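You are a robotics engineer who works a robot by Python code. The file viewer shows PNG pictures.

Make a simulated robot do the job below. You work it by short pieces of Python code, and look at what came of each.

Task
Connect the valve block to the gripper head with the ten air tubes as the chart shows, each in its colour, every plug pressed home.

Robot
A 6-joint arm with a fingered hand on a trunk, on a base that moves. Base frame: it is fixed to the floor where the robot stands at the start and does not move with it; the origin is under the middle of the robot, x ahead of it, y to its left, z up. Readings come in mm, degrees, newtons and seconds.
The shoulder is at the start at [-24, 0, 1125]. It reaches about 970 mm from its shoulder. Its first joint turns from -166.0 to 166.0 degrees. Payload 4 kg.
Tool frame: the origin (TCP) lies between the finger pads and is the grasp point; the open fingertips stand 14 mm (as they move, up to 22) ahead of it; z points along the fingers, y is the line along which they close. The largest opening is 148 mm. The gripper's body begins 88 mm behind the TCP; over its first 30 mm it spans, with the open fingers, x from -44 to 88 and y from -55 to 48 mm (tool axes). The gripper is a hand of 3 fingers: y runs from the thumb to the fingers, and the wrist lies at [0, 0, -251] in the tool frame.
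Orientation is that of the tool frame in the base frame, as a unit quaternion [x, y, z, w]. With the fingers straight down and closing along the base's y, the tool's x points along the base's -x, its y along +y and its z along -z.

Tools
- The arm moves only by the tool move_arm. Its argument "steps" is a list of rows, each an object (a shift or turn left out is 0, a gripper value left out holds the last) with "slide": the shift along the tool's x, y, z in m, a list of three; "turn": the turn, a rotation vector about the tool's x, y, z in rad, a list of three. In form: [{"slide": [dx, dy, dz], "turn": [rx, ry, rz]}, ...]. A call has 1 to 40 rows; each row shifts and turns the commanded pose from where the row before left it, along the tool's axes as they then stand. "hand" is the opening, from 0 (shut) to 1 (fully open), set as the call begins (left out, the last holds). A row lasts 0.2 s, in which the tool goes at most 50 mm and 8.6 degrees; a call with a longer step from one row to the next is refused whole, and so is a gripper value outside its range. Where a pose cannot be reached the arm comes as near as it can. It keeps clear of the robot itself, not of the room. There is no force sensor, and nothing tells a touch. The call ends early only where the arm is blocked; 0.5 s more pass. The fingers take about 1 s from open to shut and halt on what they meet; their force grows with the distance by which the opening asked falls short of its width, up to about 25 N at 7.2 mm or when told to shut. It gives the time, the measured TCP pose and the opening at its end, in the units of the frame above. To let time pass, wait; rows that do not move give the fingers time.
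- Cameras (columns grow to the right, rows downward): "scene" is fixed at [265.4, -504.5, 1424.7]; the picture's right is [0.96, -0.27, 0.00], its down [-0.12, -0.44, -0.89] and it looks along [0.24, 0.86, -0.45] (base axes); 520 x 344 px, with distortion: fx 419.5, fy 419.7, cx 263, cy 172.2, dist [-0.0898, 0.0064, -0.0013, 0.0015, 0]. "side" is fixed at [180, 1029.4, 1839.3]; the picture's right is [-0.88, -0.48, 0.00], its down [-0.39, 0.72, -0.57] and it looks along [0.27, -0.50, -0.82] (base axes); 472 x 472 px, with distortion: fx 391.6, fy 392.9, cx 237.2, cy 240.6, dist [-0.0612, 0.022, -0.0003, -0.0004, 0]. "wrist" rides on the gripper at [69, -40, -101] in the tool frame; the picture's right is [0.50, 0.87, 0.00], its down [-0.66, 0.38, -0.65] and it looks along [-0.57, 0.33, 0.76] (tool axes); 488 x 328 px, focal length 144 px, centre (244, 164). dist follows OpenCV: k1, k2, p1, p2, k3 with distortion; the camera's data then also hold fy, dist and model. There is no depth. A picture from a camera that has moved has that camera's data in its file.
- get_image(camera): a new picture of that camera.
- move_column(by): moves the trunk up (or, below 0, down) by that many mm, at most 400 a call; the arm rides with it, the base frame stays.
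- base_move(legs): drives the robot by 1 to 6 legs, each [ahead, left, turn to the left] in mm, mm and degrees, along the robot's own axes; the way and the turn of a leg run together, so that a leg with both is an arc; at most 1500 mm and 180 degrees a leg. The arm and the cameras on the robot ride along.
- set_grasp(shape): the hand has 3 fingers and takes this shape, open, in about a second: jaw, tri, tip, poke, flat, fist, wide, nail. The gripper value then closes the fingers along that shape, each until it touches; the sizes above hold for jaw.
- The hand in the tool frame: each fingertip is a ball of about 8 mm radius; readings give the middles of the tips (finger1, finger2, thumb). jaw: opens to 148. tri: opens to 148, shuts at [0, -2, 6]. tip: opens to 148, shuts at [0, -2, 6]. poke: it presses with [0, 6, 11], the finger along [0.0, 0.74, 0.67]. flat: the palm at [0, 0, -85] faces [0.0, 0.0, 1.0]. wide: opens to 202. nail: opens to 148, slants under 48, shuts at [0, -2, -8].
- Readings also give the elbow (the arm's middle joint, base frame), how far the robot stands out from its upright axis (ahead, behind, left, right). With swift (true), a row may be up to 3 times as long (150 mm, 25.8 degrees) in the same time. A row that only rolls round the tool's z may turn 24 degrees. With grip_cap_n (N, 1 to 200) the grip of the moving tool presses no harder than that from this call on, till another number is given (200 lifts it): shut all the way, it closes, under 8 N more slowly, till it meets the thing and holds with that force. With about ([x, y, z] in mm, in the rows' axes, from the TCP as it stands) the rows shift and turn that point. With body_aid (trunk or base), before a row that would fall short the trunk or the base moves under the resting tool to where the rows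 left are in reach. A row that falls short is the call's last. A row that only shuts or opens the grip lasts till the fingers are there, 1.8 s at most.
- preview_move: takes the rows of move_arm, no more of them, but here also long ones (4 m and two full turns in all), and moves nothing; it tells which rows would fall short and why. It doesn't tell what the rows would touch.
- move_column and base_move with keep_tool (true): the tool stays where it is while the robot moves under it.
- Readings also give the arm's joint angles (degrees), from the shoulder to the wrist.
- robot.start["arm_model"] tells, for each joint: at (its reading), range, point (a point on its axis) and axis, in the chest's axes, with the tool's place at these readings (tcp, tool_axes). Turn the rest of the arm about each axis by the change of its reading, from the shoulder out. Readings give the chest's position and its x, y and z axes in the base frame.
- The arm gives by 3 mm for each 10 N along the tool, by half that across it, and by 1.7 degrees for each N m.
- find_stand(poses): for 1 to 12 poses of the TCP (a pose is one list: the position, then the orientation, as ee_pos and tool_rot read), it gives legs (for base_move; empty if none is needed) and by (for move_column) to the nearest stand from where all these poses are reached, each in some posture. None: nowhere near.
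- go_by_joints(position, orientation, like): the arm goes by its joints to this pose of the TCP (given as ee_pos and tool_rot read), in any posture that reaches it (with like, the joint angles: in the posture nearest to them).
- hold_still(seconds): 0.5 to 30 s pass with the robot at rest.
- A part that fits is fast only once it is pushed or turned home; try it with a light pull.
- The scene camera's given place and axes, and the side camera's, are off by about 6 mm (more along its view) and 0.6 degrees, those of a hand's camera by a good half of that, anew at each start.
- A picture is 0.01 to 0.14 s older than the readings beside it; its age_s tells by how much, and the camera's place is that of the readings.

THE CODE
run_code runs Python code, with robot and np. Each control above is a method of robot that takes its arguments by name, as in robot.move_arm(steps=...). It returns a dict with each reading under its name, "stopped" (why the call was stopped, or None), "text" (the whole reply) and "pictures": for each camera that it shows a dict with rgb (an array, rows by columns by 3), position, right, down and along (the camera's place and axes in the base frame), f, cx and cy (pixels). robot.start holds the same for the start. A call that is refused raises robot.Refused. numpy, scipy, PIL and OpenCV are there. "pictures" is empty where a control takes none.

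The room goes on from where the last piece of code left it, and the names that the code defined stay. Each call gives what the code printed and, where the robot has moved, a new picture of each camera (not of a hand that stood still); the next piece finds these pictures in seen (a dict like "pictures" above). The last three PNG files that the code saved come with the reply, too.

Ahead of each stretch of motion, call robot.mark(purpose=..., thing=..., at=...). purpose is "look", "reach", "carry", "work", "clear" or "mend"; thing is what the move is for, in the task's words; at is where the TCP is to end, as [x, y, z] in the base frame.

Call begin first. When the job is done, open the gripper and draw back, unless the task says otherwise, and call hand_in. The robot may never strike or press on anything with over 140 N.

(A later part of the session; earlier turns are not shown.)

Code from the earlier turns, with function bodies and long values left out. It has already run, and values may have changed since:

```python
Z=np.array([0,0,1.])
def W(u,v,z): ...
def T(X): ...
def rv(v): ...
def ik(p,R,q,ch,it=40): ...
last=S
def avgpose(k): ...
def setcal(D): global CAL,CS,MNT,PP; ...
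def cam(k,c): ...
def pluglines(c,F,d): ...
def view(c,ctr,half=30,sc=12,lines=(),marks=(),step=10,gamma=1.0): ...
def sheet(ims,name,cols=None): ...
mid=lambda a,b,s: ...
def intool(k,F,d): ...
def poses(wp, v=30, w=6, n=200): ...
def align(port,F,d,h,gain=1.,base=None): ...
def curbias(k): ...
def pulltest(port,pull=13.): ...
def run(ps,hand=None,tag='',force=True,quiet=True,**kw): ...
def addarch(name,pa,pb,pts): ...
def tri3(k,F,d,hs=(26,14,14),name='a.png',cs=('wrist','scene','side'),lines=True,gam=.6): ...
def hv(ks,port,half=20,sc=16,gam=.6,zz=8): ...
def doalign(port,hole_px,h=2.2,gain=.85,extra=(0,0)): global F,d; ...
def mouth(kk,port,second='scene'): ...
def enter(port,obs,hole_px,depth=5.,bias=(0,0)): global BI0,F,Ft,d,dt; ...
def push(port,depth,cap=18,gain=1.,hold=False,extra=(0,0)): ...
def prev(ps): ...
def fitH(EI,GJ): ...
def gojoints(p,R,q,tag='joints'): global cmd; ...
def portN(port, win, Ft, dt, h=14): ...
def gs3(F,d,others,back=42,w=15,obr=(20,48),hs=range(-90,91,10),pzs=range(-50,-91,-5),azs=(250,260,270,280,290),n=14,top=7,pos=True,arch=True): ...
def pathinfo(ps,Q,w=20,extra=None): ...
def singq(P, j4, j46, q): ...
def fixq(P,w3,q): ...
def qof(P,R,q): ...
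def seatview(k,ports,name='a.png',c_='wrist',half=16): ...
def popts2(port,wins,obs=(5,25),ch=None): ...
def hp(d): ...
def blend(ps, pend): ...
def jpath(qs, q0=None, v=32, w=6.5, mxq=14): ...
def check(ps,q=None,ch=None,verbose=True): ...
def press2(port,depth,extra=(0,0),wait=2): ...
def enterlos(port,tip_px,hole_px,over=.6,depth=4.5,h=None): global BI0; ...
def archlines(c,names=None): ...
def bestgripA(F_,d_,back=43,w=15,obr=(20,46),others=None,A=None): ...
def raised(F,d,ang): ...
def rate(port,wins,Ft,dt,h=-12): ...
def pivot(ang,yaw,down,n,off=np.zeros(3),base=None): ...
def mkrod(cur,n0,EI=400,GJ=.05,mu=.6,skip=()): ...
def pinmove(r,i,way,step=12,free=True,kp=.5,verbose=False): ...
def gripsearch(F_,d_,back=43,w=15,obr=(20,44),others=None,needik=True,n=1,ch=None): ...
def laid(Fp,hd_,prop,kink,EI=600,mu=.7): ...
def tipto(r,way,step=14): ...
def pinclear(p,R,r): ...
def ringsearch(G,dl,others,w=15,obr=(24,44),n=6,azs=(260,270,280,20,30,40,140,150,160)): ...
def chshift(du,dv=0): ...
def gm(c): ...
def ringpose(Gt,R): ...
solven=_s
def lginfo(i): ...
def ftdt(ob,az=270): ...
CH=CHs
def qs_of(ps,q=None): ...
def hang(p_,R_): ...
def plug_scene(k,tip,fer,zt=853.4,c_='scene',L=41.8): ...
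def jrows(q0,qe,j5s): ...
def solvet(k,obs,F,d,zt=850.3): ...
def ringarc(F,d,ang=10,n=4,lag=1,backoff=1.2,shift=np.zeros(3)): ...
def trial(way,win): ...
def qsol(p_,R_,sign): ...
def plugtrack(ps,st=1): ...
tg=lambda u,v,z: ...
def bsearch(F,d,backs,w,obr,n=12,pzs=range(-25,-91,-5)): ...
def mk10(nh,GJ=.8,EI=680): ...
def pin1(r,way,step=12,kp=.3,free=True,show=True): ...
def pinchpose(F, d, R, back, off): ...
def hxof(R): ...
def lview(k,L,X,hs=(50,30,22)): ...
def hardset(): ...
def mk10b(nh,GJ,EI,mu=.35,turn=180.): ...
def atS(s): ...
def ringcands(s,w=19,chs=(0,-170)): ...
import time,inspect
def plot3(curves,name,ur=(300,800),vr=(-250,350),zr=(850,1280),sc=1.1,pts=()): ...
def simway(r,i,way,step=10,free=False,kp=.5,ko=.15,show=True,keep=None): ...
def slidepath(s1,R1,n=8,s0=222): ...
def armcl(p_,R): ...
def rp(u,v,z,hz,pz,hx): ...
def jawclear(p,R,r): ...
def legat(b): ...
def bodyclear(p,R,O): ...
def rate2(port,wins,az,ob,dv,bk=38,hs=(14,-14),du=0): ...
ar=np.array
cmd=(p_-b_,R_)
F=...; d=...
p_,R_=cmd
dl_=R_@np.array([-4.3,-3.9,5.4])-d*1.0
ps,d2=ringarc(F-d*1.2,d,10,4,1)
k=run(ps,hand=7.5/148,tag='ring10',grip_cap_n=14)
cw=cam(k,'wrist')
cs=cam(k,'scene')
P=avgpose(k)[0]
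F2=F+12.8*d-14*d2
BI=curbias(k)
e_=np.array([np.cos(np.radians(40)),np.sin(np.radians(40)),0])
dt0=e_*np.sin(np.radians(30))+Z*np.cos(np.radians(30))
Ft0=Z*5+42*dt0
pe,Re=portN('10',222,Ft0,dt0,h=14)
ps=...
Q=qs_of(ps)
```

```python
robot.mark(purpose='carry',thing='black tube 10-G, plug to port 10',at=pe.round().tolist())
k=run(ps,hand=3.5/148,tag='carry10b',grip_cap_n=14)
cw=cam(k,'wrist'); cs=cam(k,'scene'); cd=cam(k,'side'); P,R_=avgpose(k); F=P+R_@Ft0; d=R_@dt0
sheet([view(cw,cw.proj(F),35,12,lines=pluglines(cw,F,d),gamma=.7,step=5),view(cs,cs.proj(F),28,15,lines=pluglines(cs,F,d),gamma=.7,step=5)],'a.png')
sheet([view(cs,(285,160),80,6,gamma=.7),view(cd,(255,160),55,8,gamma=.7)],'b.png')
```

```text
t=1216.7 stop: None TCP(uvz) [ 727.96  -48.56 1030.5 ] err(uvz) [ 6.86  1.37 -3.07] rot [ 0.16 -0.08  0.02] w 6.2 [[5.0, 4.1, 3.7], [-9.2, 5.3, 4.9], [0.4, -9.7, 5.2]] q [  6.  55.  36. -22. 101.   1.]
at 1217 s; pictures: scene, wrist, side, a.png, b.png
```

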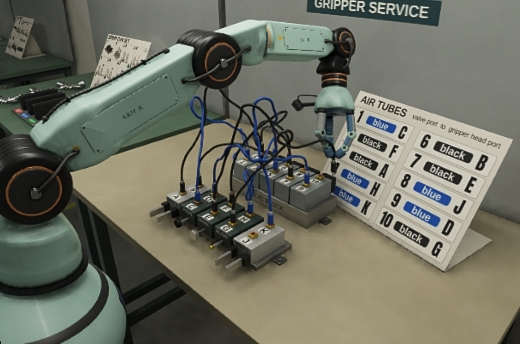

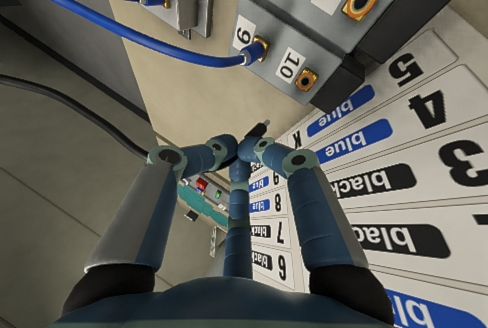

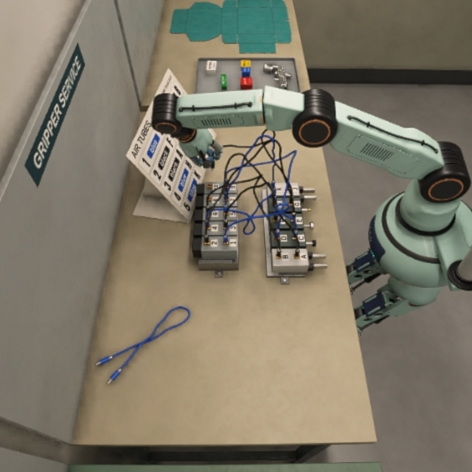

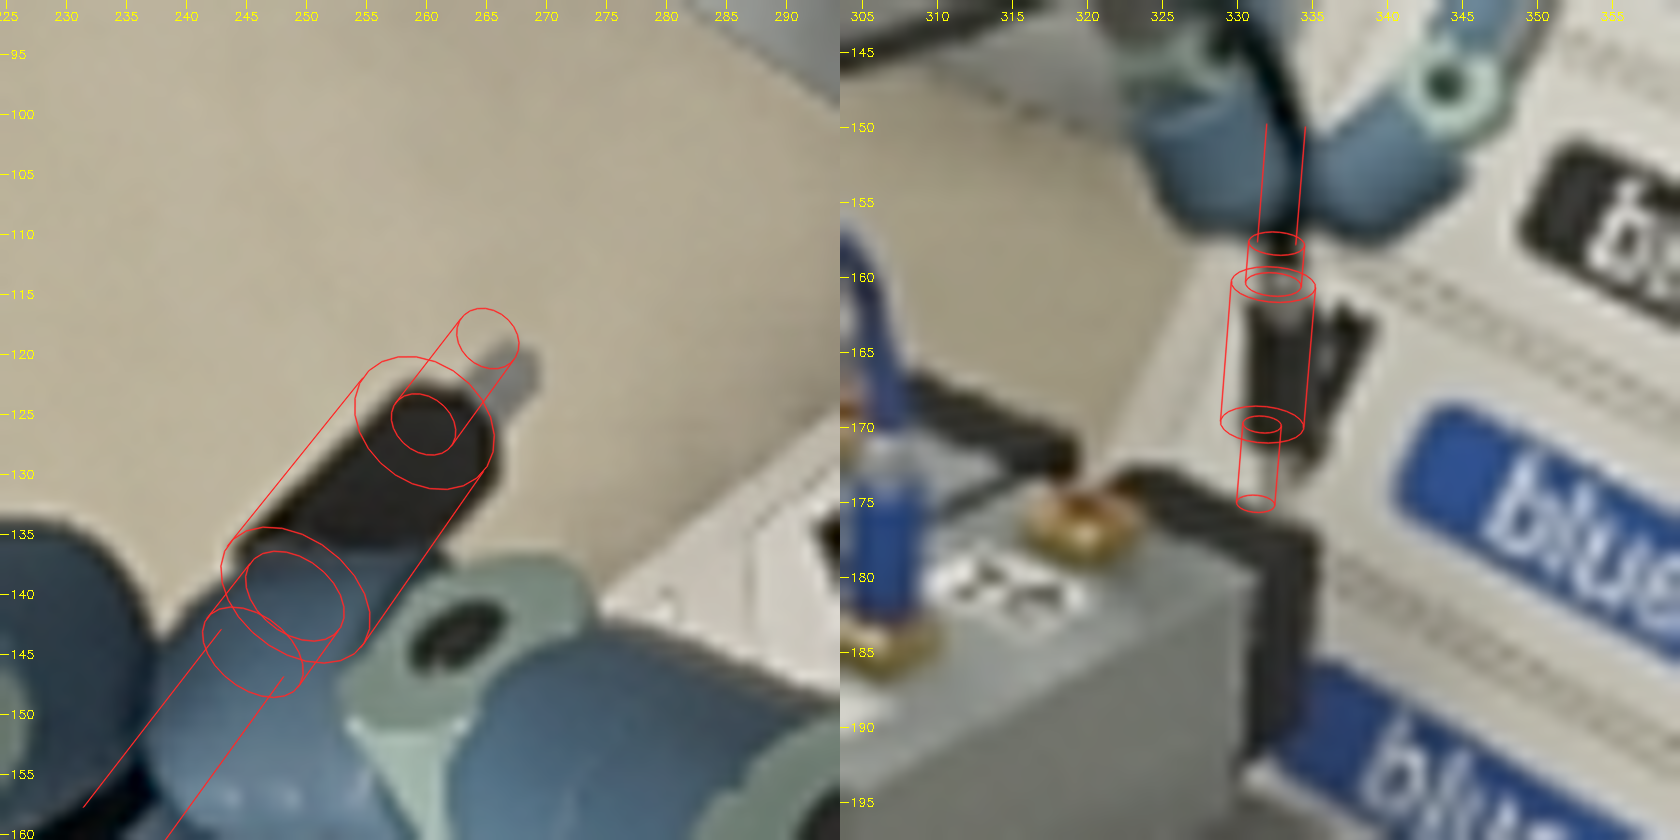

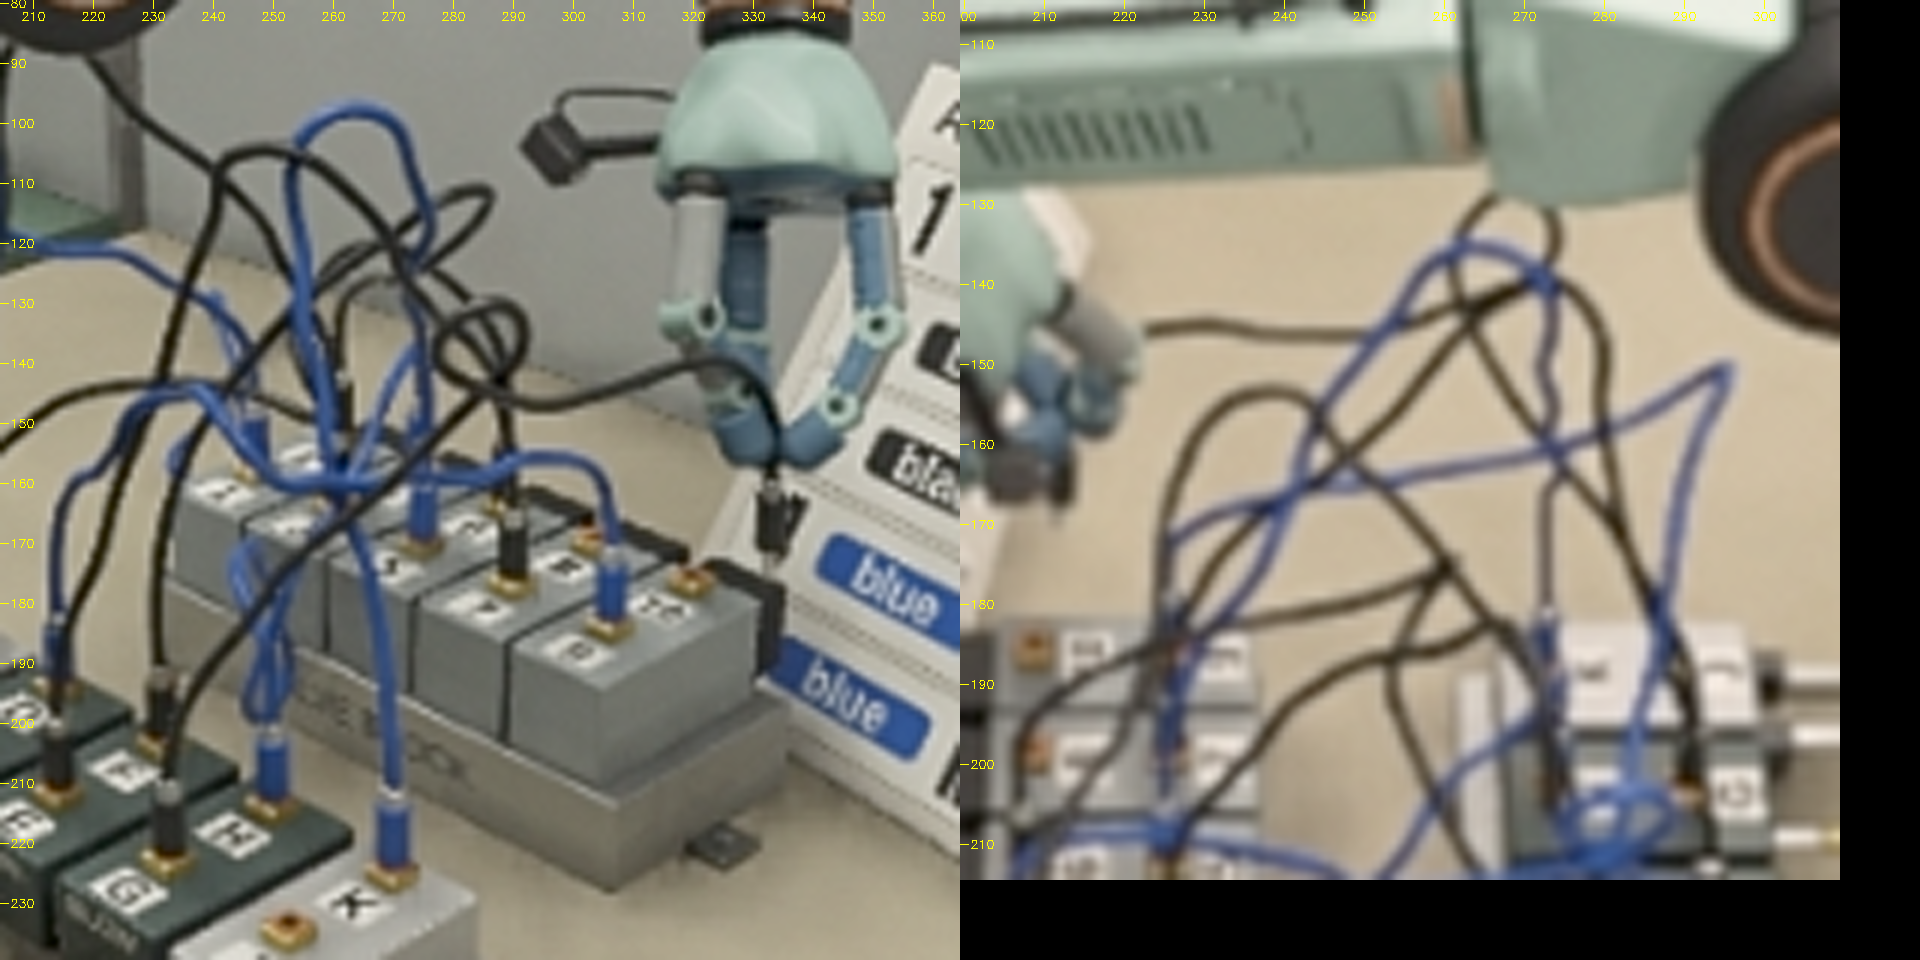

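```python
F,d=solven(k,[('wrist','tip',ar([267,121.3])),('wrist','front',ar([260.5,127.7])),('scene','fer',ar([333.2,160.5]),.4),('scene','front',ar([333,170.6]),.6),('scene','tip',ar([332.5,175.6]),.8)],F,d); print(T(F).round(1),hp(d)); Ft,dt=intool(k,F,d)
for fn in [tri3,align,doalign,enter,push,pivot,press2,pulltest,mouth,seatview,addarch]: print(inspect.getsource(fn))
```

```text
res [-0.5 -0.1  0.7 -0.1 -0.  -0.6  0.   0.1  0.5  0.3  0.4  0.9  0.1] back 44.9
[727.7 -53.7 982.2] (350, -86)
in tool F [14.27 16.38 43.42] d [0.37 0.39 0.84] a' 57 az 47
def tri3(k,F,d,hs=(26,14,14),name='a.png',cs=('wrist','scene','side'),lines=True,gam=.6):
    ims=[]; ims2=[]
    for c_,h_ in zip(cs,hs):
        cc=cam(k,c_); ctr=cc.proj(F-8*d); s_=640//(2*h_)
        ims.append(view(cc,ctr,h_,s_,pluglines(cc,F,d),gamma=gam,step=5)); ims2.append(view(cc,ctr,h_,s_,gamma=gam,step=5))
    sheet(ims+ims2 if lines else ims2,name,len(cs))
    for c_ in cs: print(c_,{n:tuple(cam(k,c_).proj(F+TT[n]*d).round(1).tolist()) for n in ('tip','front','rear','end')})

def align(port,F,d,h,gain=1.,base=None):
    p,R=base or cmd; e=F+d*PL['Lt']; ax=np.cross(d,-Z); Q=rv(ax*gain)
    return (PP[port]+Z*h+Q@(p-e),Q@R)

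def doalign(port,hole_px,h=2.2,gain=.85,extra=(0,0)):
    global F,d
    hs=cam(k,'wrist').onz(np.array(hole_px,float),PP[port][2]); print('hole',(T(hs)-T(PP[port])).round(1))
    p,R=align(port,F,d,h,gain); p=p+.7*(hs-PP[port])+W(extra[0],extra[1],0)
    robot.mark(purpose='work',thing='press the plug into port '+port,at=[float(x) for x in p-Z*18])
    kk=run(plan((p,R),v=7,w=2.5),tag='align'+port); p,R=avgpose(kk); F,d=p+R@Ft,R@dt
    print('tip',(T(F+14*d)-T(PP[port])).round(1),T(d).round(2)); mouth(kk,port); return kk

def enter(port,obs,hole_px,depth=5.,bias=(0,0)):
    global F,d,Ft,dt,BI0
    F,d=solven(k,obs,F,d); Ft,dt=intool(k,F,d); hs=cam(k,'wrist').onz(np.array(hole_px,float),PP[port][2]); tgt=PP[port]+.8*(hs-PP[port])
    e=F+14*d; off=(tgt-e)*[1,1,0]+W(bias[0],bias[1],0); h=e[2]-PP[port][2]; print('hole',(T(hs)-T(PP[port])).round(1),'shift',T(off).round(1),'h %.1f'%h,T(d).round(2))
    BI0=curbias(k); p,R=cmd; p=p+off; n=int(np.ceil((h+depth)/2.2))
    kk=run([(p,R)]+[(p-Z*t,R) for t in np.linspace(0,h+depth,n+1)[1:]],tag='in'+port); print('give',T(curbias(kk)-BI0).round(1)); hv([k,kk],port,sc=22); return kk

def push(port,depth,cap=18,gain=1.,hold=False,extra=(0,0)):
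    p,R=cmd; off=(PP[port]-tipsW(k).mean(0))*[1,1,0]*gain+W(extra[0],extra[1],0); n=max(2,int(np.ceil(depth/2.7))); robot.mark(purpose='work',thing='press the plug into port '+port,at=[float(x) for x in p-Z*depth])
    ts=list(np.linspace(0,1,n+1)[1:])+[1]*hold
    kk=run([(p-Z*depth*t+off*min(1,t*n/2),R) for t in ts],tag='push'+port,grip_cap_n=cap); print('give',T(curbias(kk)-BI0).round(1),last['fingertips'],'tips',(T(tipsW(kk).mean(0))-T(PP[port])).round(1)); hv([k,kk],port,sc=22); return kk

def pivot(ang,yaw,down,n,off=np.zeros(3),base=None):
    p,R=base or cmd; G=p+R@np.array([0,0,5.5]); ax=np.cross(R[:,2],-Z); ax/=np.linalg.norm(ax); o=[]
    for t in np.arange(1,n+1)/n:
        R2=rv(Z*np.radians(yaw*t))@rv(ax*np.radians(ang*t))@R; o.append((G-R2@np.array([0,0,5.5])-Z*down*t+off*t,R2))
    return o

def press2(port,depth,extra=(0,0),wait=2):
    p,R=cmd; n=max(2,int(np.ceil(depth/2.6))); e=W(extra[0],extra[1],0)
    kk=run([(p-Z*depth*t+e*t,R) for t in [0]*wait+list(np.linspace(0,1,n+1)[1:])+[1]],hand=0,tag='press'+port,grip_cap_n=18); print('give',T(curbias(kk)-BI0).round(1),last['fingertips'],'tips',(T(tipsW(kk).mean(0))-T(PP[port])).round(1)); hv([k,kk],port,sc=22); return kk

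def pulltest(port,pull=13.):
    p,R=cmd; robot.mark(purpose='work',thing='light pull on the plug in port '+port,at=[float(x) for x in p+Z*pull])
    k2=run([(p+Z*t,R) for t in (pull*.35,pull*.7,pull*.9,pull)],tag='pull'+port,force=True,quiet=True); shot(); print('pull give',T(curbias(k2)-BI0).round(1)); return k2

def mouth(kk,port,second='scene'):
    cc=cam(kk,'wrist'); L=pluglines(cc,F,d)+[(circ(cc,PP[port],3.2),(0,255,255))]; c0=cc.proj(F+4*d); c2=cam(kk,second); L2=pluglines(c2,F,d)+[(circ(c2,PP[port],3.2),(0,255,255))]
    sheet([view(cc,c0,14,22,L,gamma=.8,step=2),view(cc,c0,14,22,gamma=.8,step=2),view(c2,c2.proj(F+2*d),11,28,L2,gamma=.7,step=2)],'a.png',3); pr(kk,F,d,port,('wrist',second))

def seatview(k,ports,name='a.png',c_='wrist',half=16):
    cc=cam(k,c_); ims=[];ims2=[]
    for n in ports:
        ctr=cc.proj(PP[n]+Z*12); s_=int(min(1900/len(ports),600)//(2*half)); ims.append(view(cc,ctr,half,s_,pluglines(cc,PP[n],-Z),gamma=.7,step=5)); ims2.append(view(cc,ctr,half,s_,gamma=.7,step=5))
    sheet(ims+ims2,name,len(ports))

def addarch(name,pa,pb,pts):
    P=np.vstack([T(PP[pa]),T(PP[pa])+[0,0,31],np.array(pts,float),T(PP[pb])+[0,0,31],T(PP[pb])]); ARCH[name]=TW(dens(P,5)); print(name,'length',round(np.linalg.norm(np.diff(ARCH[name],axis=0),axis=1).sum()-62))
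at 1217 s; pictures: none, as the robot has not moved
```

```python
BI=curbias(k); pa_,Ra_=align('10',F,d,6,.7)
ps=poses([((pa_+cmd[0])/2+Z*5,mid(cmd[1],Ra_) if False else Ra_),(pa_,Ra_)],v=14,w=3); Q=qs_of(ps); print(Q[-1].round()); pathinfo(ps,Q,6)
robot.mark(purpose='carry',thing='black tube 10-G, plug to port 10',at=(pa_+BI).round().tolist())
k=run(ps,tag='hover10'); P,R_=avgpose(k); F,d=P+R_@Ft,R_@dt; print('tip',(T(F+14*d)-T(PP['10'])).round(1),hp(d)); mouth(k,'10')
```

```text
[  3.  67.  15. -22. 114.  -0.]
rows 6 hard [54, 51, 48, 45, 43, 42]
tubes [19, 8, 3, -4, 0, 2]
tcp [[729, -44, 1030], [736, -22, 1028], [740, -6, 1020]]
t=1218.1 stop: None TCP(uvz) [ 740.36   -4.61 1018.6 ] err(uvz) [ 6.18  0.13 -2.52] rot [-0.03 -0.12  0.21] w 6.2 [[5.0, 4.1, 3.7], [-9.2, 5.3, 4.9], [0.4, -9.7, 5.2]] q [  3.  68.  12. -22. 115.  -1.]
tip [-0.7 -1.3  6.3] (346, -89)
wrist {'tip': (266.7, 121.2), 'front': (260.9, 127.6), 'rear': (249.1, 140.5), 'end': (245.2, 144.6)} hole [270.2 118. ]
scene {'tip': (320.2, 173.3), 'front': (320.4, 168.3), 'rear': (320.8, 159.3), 'end': (320.9, 156.7)} hole [319.8 175.3]
at 1218 s; pictures: scene, wrist, side, a.png
```

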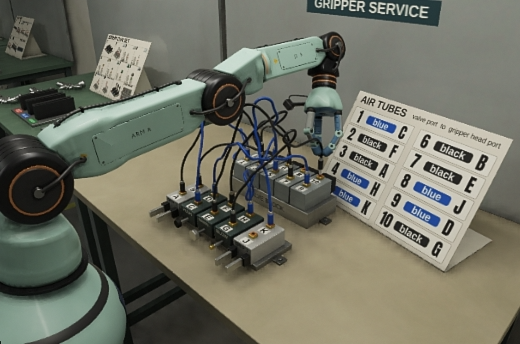

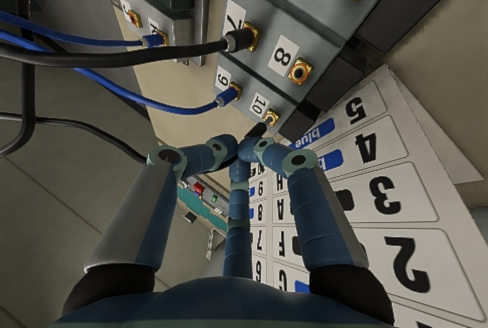

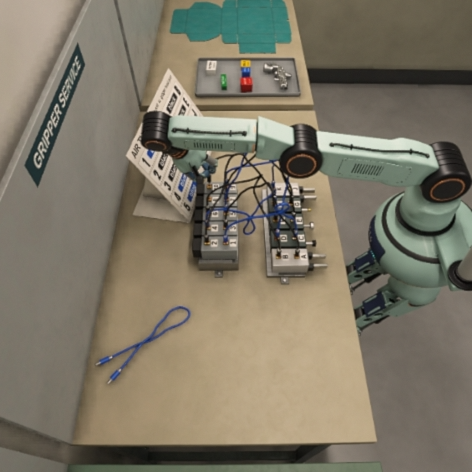

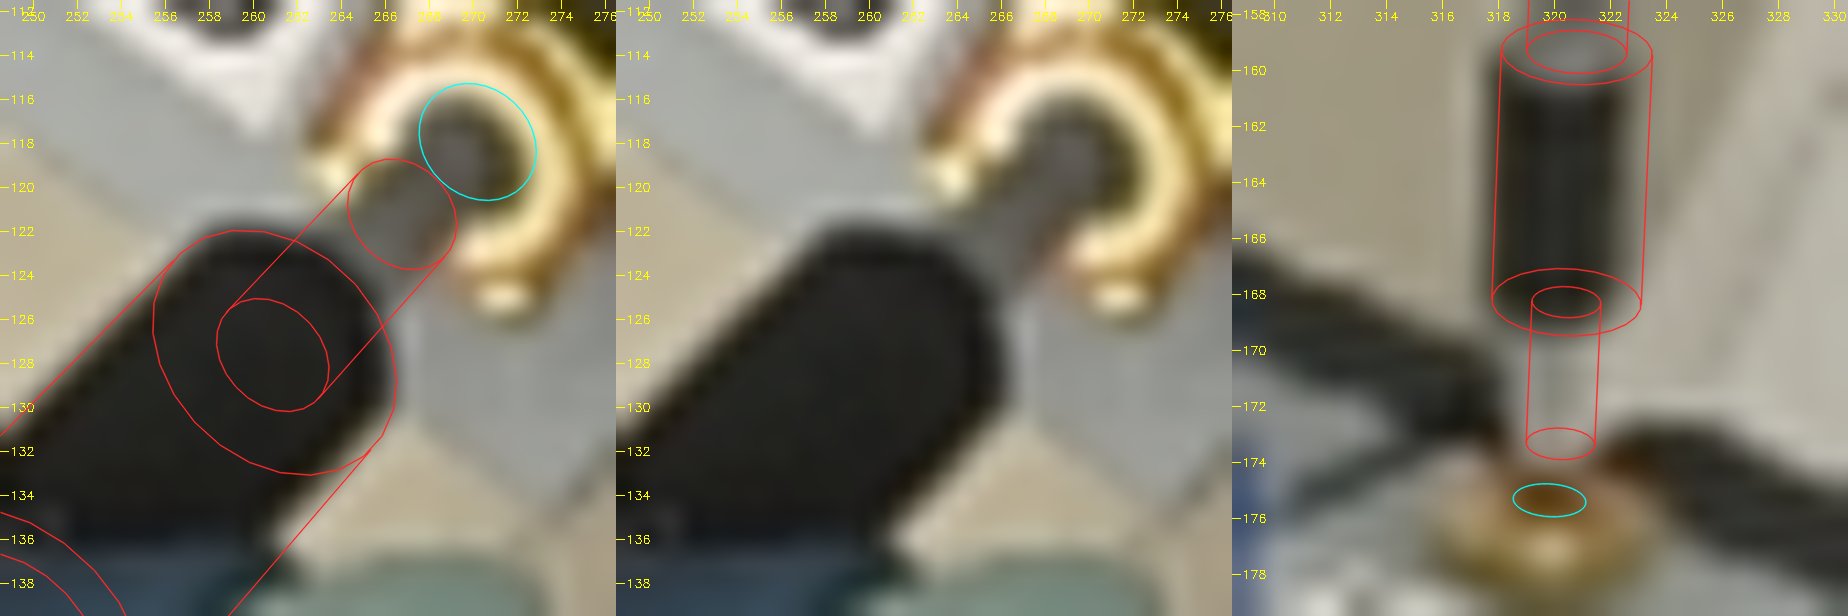

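```python
port='10'
F,d=solven(k,[('wrist','tip',ar([266.7,121.2])),('wrist','front',ar([260.6,127.4])),('scene','rear',ar([320.3,159.4]),.4),('scene','front',ar([320.0,168.3]),.4),('scene','tip',ar([319.8,173.3]),.6)],F,d); Ft,dt=intool(k,F,d)
hs=cam(k,'wrist').onz(ar([269.4,118.6]),PP[port][2]); tgt=PP[port]+.8*(hs-PP[port]); e=F+14*d; off=(tgt-e)*[1,1,0]; h=e[2]-PP[port][2]; print('hole',(T(hs)-T(PP[port])).round(1),'shift',T(off).round(1),'h %.1f'%h,T(d).round(2))
BI=BI0=curbias(k); p,R=cmd; ax=np.cross(R[:,2],-Z); ax/=np.linalg.norm(ax); Qr=rv(ax*np.radians(2.5)); e0=e-BI
p2=e0+off+Qr@(p-e0); R2=Qr@R
ps=[(p2-Z*1.5,R2),(p2-Z*3.2,R2)]; print(qs_of(ps).round(),hp(Qr@d)); prev(ps)
robot.mark(purpose='work',thing='press the plug into port 10',at=(p2+BI-Z*20).round().tolist())
k=run(ps,tag='align10'); P,R_=avgpose(k); F,d=P+R_@Ft,R_@dt; print('tip',(T(F+14*d)-T(PP['10'])).round(1),hp(d)); mouth(k,'10')
```

```text
res [-0.3 -0.3  0.4 -0.3  0.4 -0.5  0.6 -0.2  0.5  0.1  0.8  0.3  0. ] back 44.8
in tool F [14.62 16.04 43.34] d [0.35 0.39 0.85] a' 58 az 48
hole [-0.4 -1.3  0. ] shift [ 0.7  0.2 -0. ] h 6.4 [ 0.02 -0.03 -1.  ]
[[  3.  60.  28. -19. 106.   2.]
 [  3.  60.  29. -19. 106.   2.]] (359, -87)
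preview: every row is in reach | fingertips at the last pose, as now bent (base frame): [[649.0, 361.0, 1008.0], [655.0, 350.0, 1012.0], [638.0, 353.0, 1014.0]]
t=1219.0 stop: None TCP(uvz) [ 738.53   -6.45 1014.  ] err(uvz) [ 5.73 -0.23 -4.05] rot [0.15 0.19 0.09] w 6.2 [[5.0, 4.1, 3.7], [-9.2, 5.3, 4.9], [0.4, -9.7, 5.2]] q [  3.  61.  26. -19. 107.   2.]
tip [ 0.1 -0.5  2.6] (2, -87)
wrist {'tip': (266.5, 121.0), 'front': (260.8, 127.3), 'rear': (249.2, 139.8), 'end': (245.5, 143.9)} hole [267.6 119.5]
scene {'tip': (320.1, 174.5), 'front': (320.2, 169.5), 'rear': (320.5, 160.7), 'end': (320.6, 158.1)} hole [319.8 175.3]
at 1219 s; pictures: scene, wrist, side, a.png
```

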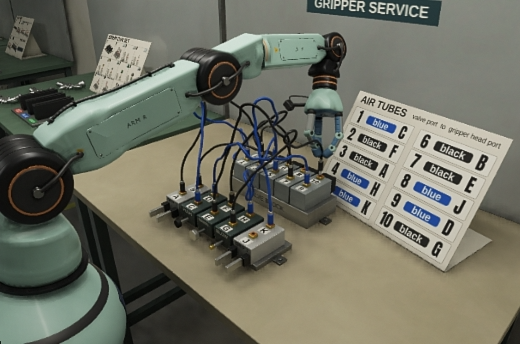

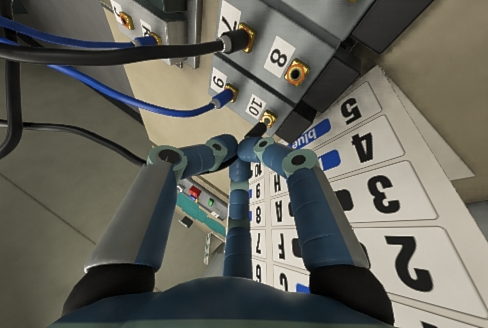

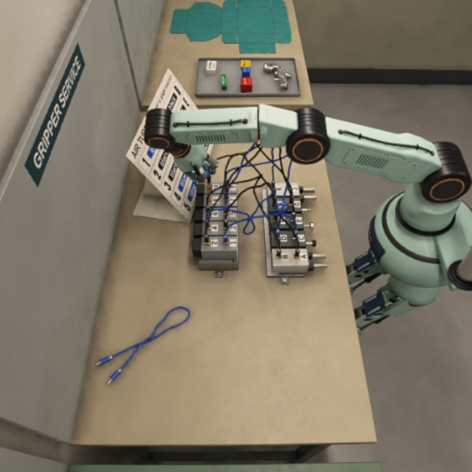

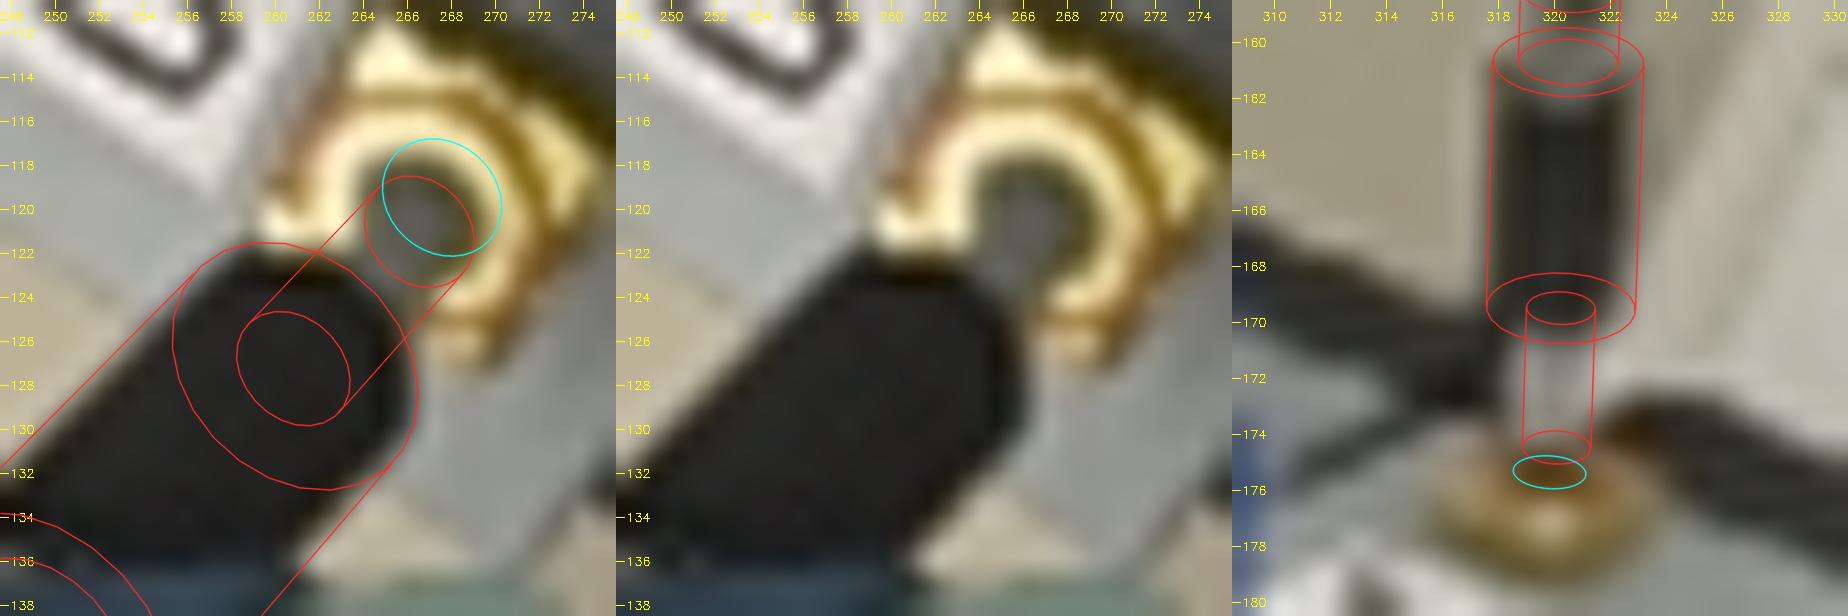

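```python
k=enter('10',[('wrist','tip',ar([266.3,121.2])),('wrist','front',ar([260.6,127.6])),('scene','rear',ar([320.2,161.0]),.4),('scene','front',ar([320.0,169.8]),.4),('scene','tip',ar([319.8,174.8]),.6)],(266.4,120.2),depth=5.5)
print(last['joint angles'])
```

```text
res [-0.2 -0.1  0.1 -0.7  0.7 -0.4  0.7 -0.3  0.6 -0.1  0.8  0.1  0. ] back 45.2
in tool F [14.4  16.08 43.85] d [0.34 0.39 0.86] a' 59 az 49
hole [-0.7 -1.6  0. ] shift [-0.4 -0.2  0. ] h 2.2 [ 0.04 -0.02 -1.  ]
t=1220.3 stop: None TCP(uvz) [ 739.81   -5.79 1010.9 ] err(uvz) [7.4  0.59 0.57] rot [0.09 0.01 0.04] w 6.2 [[5.0, 4.1, 3.7], [-9.2, 5.3, 4.9], [0.4, -9.7, 5.2]] q [  3.  62.  27. -19. 106.   2.]
give [1.2 1.  3.9]
[3.3, 61.5, 0.0, 26.6, -19.4, 106.3, 1.9]
at 1220 s; pictures: scene, wrist, side, a.png
```

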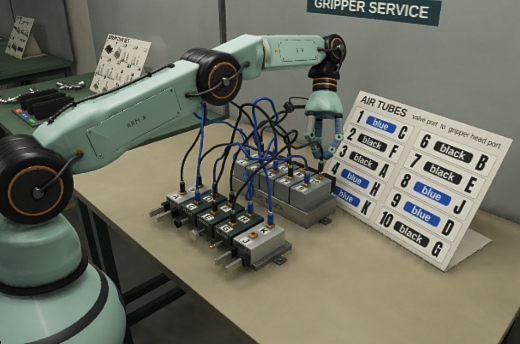

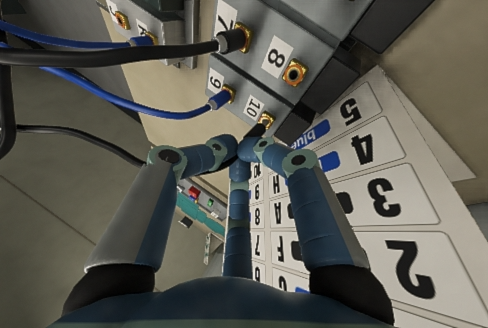

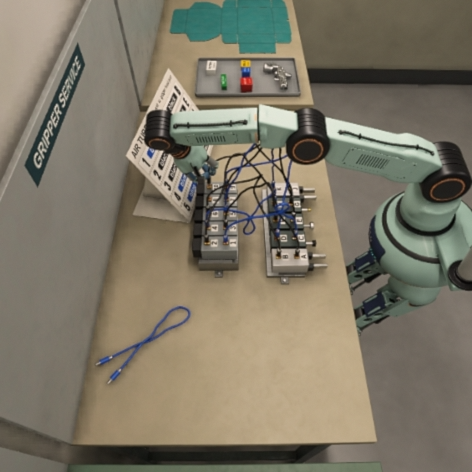

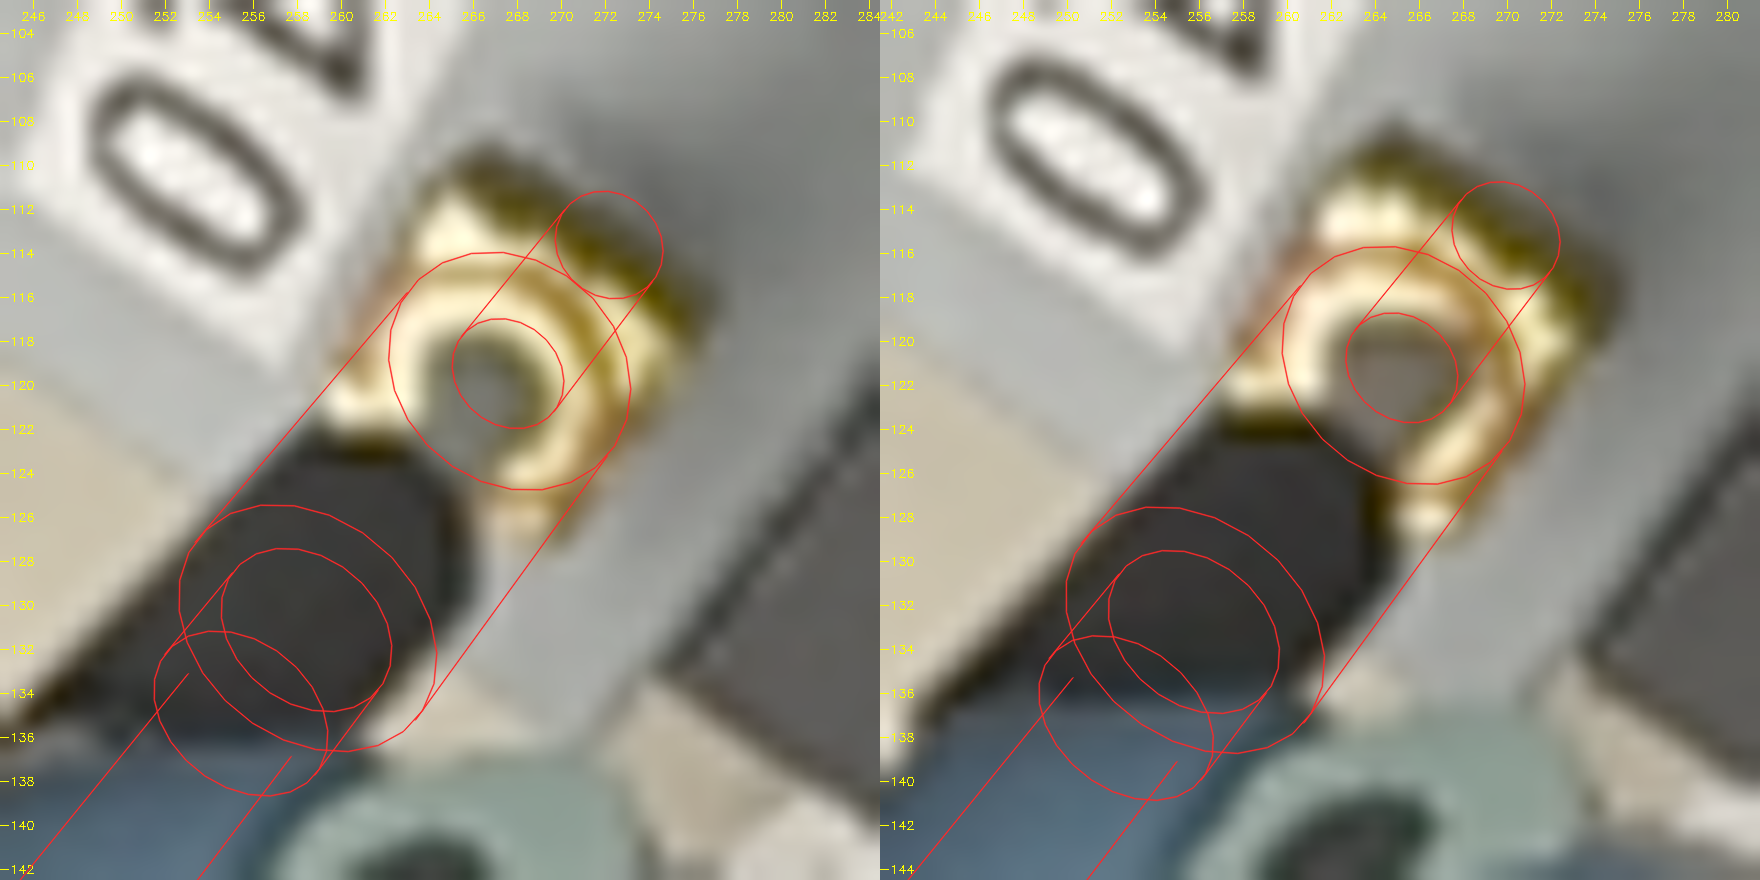

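```python
P,R_=avgpose(k); F,d=P+R_@Ft,R_@dt; print('tip',(T(F+14*d)-T(PP['10'])).round(1),hp(d)); mouth(k,'10')
cs=cam(k,'scene'); c0=cam(k-1,'scene'); sheet([view(c0,(320,168),14,26,gamma=.7,step=2),view(cs,(320,168),14,26,gamma=.7,step=2)],'b.png')
```

```text
tip [ 0.8 -0.3 -1.6] (339, -87)
wrist {'tip': (266.2, 121.1), 'front': (260.7, 127.2), 'rear': (249.5, 139.6), 'end': (245.8, 143.6)} hole [265.2 121.2]
scene {'tip': (320.1, 175.9), 'front': (320.2, 170.9), 'rear': (320.3, 162.0), 'end': (320.4, 159.5)} hole [319.8 175.3]
at 1220 s; pictures: a.png, b.png
```

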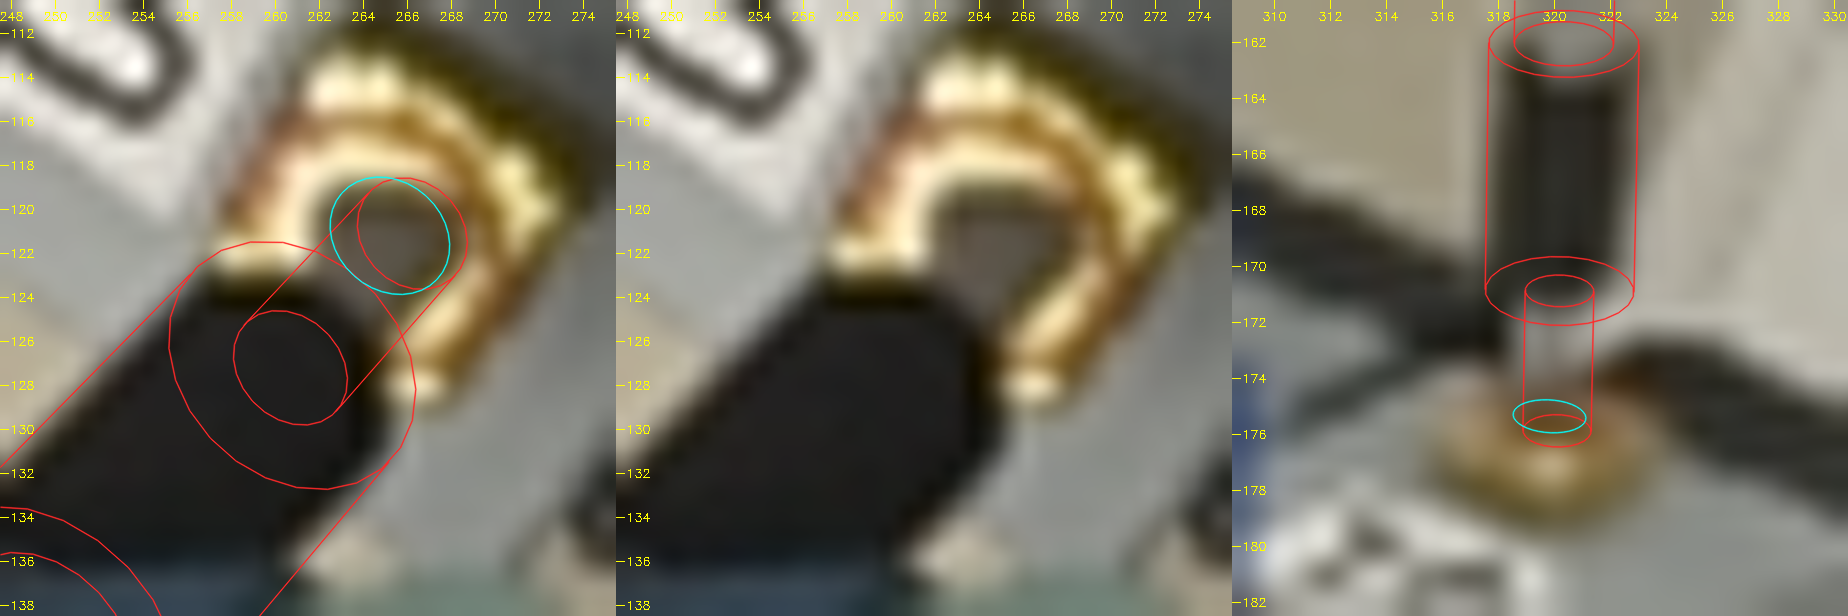

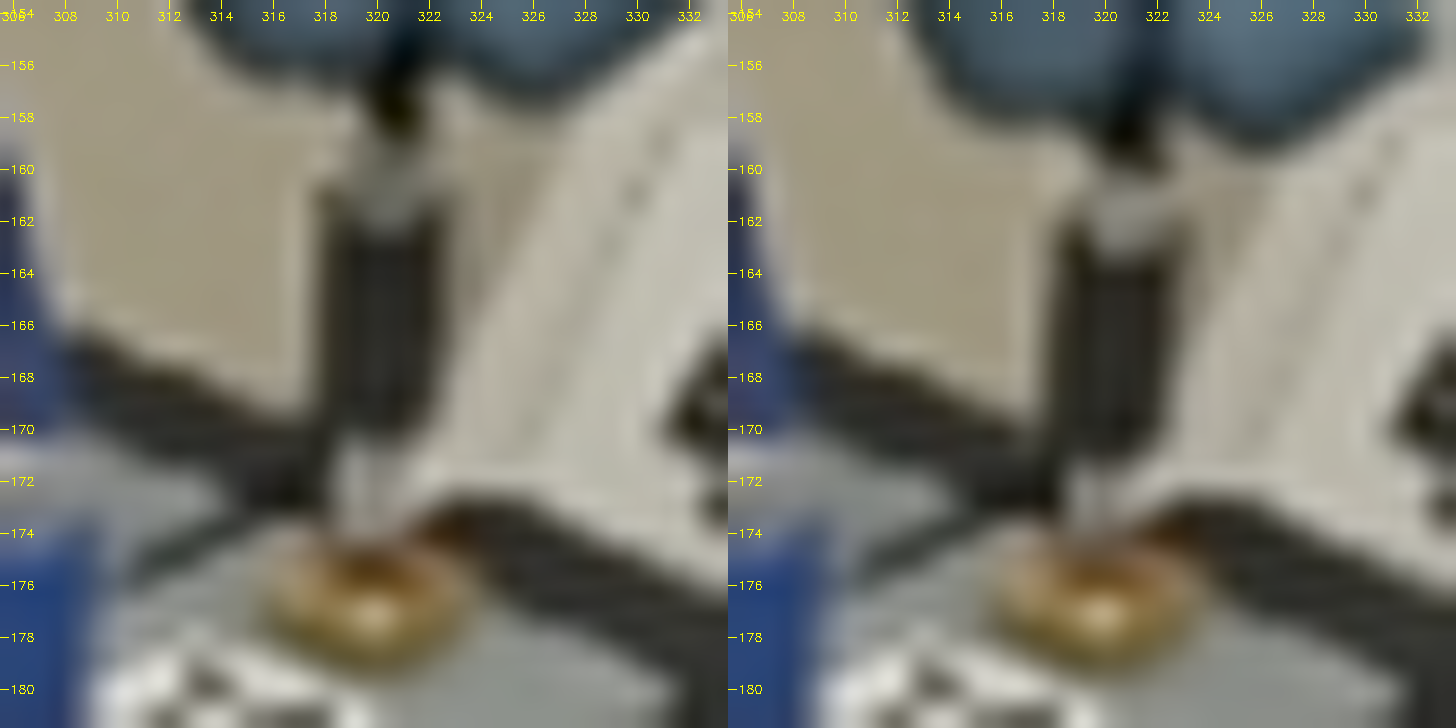

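```python
cw=cam(k,'wrist'); z0=PP['10'][2]; offr=cw.onz(ar([264.3,121.8]),z0)-cw.onz(ar([265.8,121.2]),z0); print(T(offr).round(1))
p,R=cmd; k=run([(p+Z*3.5,R),(p+Z*5.5+offr*.4,R),(p+Z*5.5+offr*.8,R)],tag='re10'); print('give',T(curbias(k)-BI0).round(1))
P,R_=avgpose(k); F,d=P+R_@Ft,R_@dt; print('tip',(T(F+14*d)-T(PP['10'])).round(1),hp(d)); mouth(k,'10')
```

```text
[-1.1 -1.8  0. ]
t=1221.1 stop: None TCP(uvz) [ 739.67   -7.89 1011.6 ] err(uvz) [ 8.11 -0.1  -4.23] rot [0.22 0.08 0.16] w 6.2 [[5.0, 4.1, 3.7], [-9.2, 5.3, 4.9], [-0.3, -10.1, 6.2]] q [  4.  61.  27. -19. 106.   2.]
give [ 1.7  0.1 -0.4]
tip [ 0.3 -2.6 -0.4] (340, -87)
wrist {'tip': (266.2, 121.1), 'front': (260.7, 127.2), 'rear': (249.5, 139.6), 'end': (245.8, 143.6)} hole [266.9 119.5]
scene {'tip': (320.7, 175.8), 'front': (320.8, 170.8), 'rear': (321.0, 161.9), 'end': (321.1, 159.4)} hole [319.8 175.3]
at 1221 s; pictures: scene, wrist, side, a.png
```

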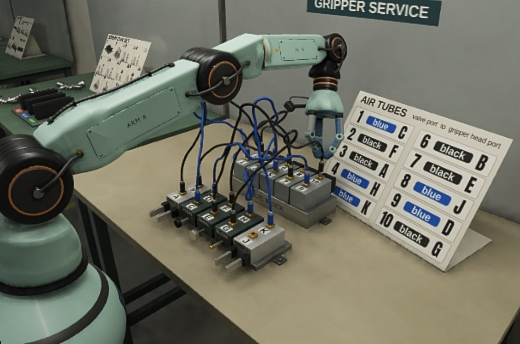

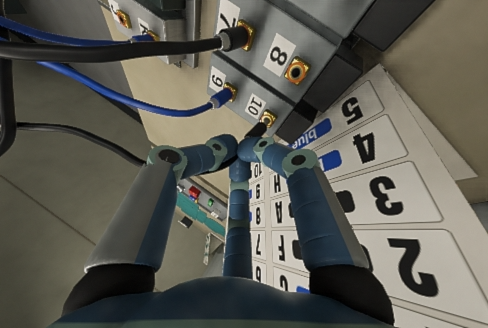

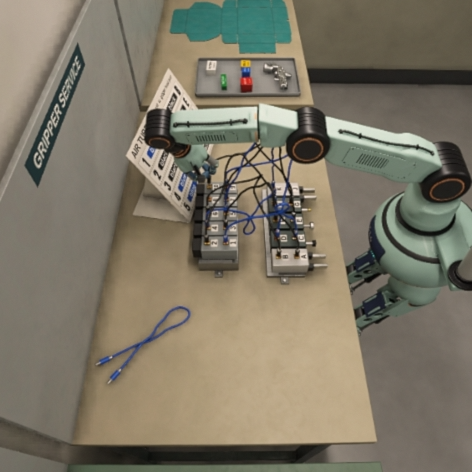

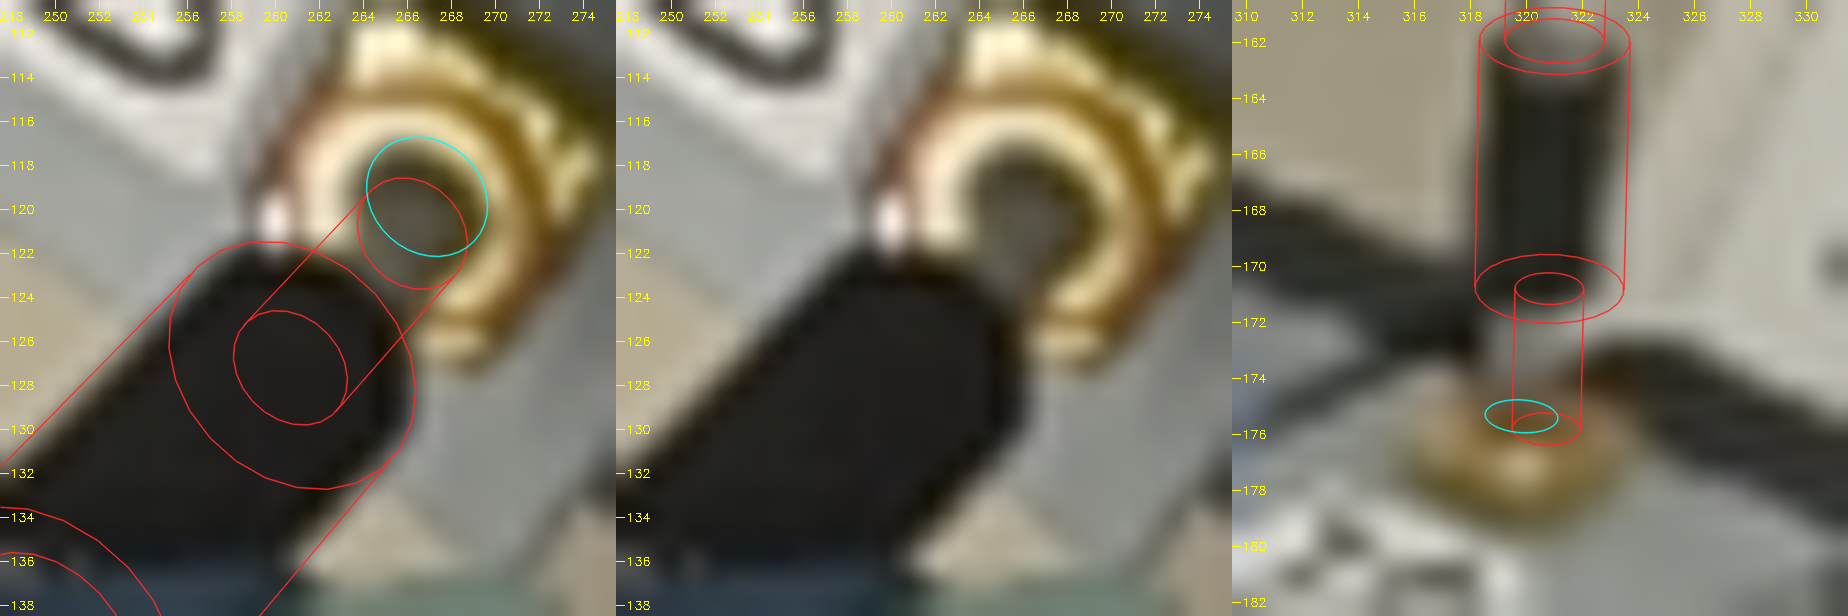

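```python
cw=cam(k,'wrist'); offr=cw.onz(ar([266.2,119.9]),z0)-cw.onz(ar([266.2,121.0]),z0+.8); offr[2]=0; print(T(offr).round(1)); offr=offr*.7+W(-.3,0,0)-W(0,0,0)
BI0=curbias(k); p,R=cmd; p=p+offr; kp=k; k=run([(p,R)]+[(p-Z*t,R) for t in (1.5,3.5,5.5)],tag='in10b'); print('give',T(curbias(k)-BI0).round(1)); hv([kp,k],'10',sc=22)
```

```text
[-0.7  0.6  0. ]
t=1222.1 stop: None TCP(uvz) [ 737.93   -5.88 1008.3 ] err(uvz) [ 7.15  1.5  -2.03] rot [0.2  0.09 0.1 ] w 6.2 [[5.0, 4.1, 3.7], [-9.2, 5.3, 4.9], [-0.3, -10.1, 6.2]] q [  4.  60.  29. -19. 105.   2.]
give [-0.9  0.8  2.6]
at 1222 s; pictures: scene, wrist, side, a.png
```

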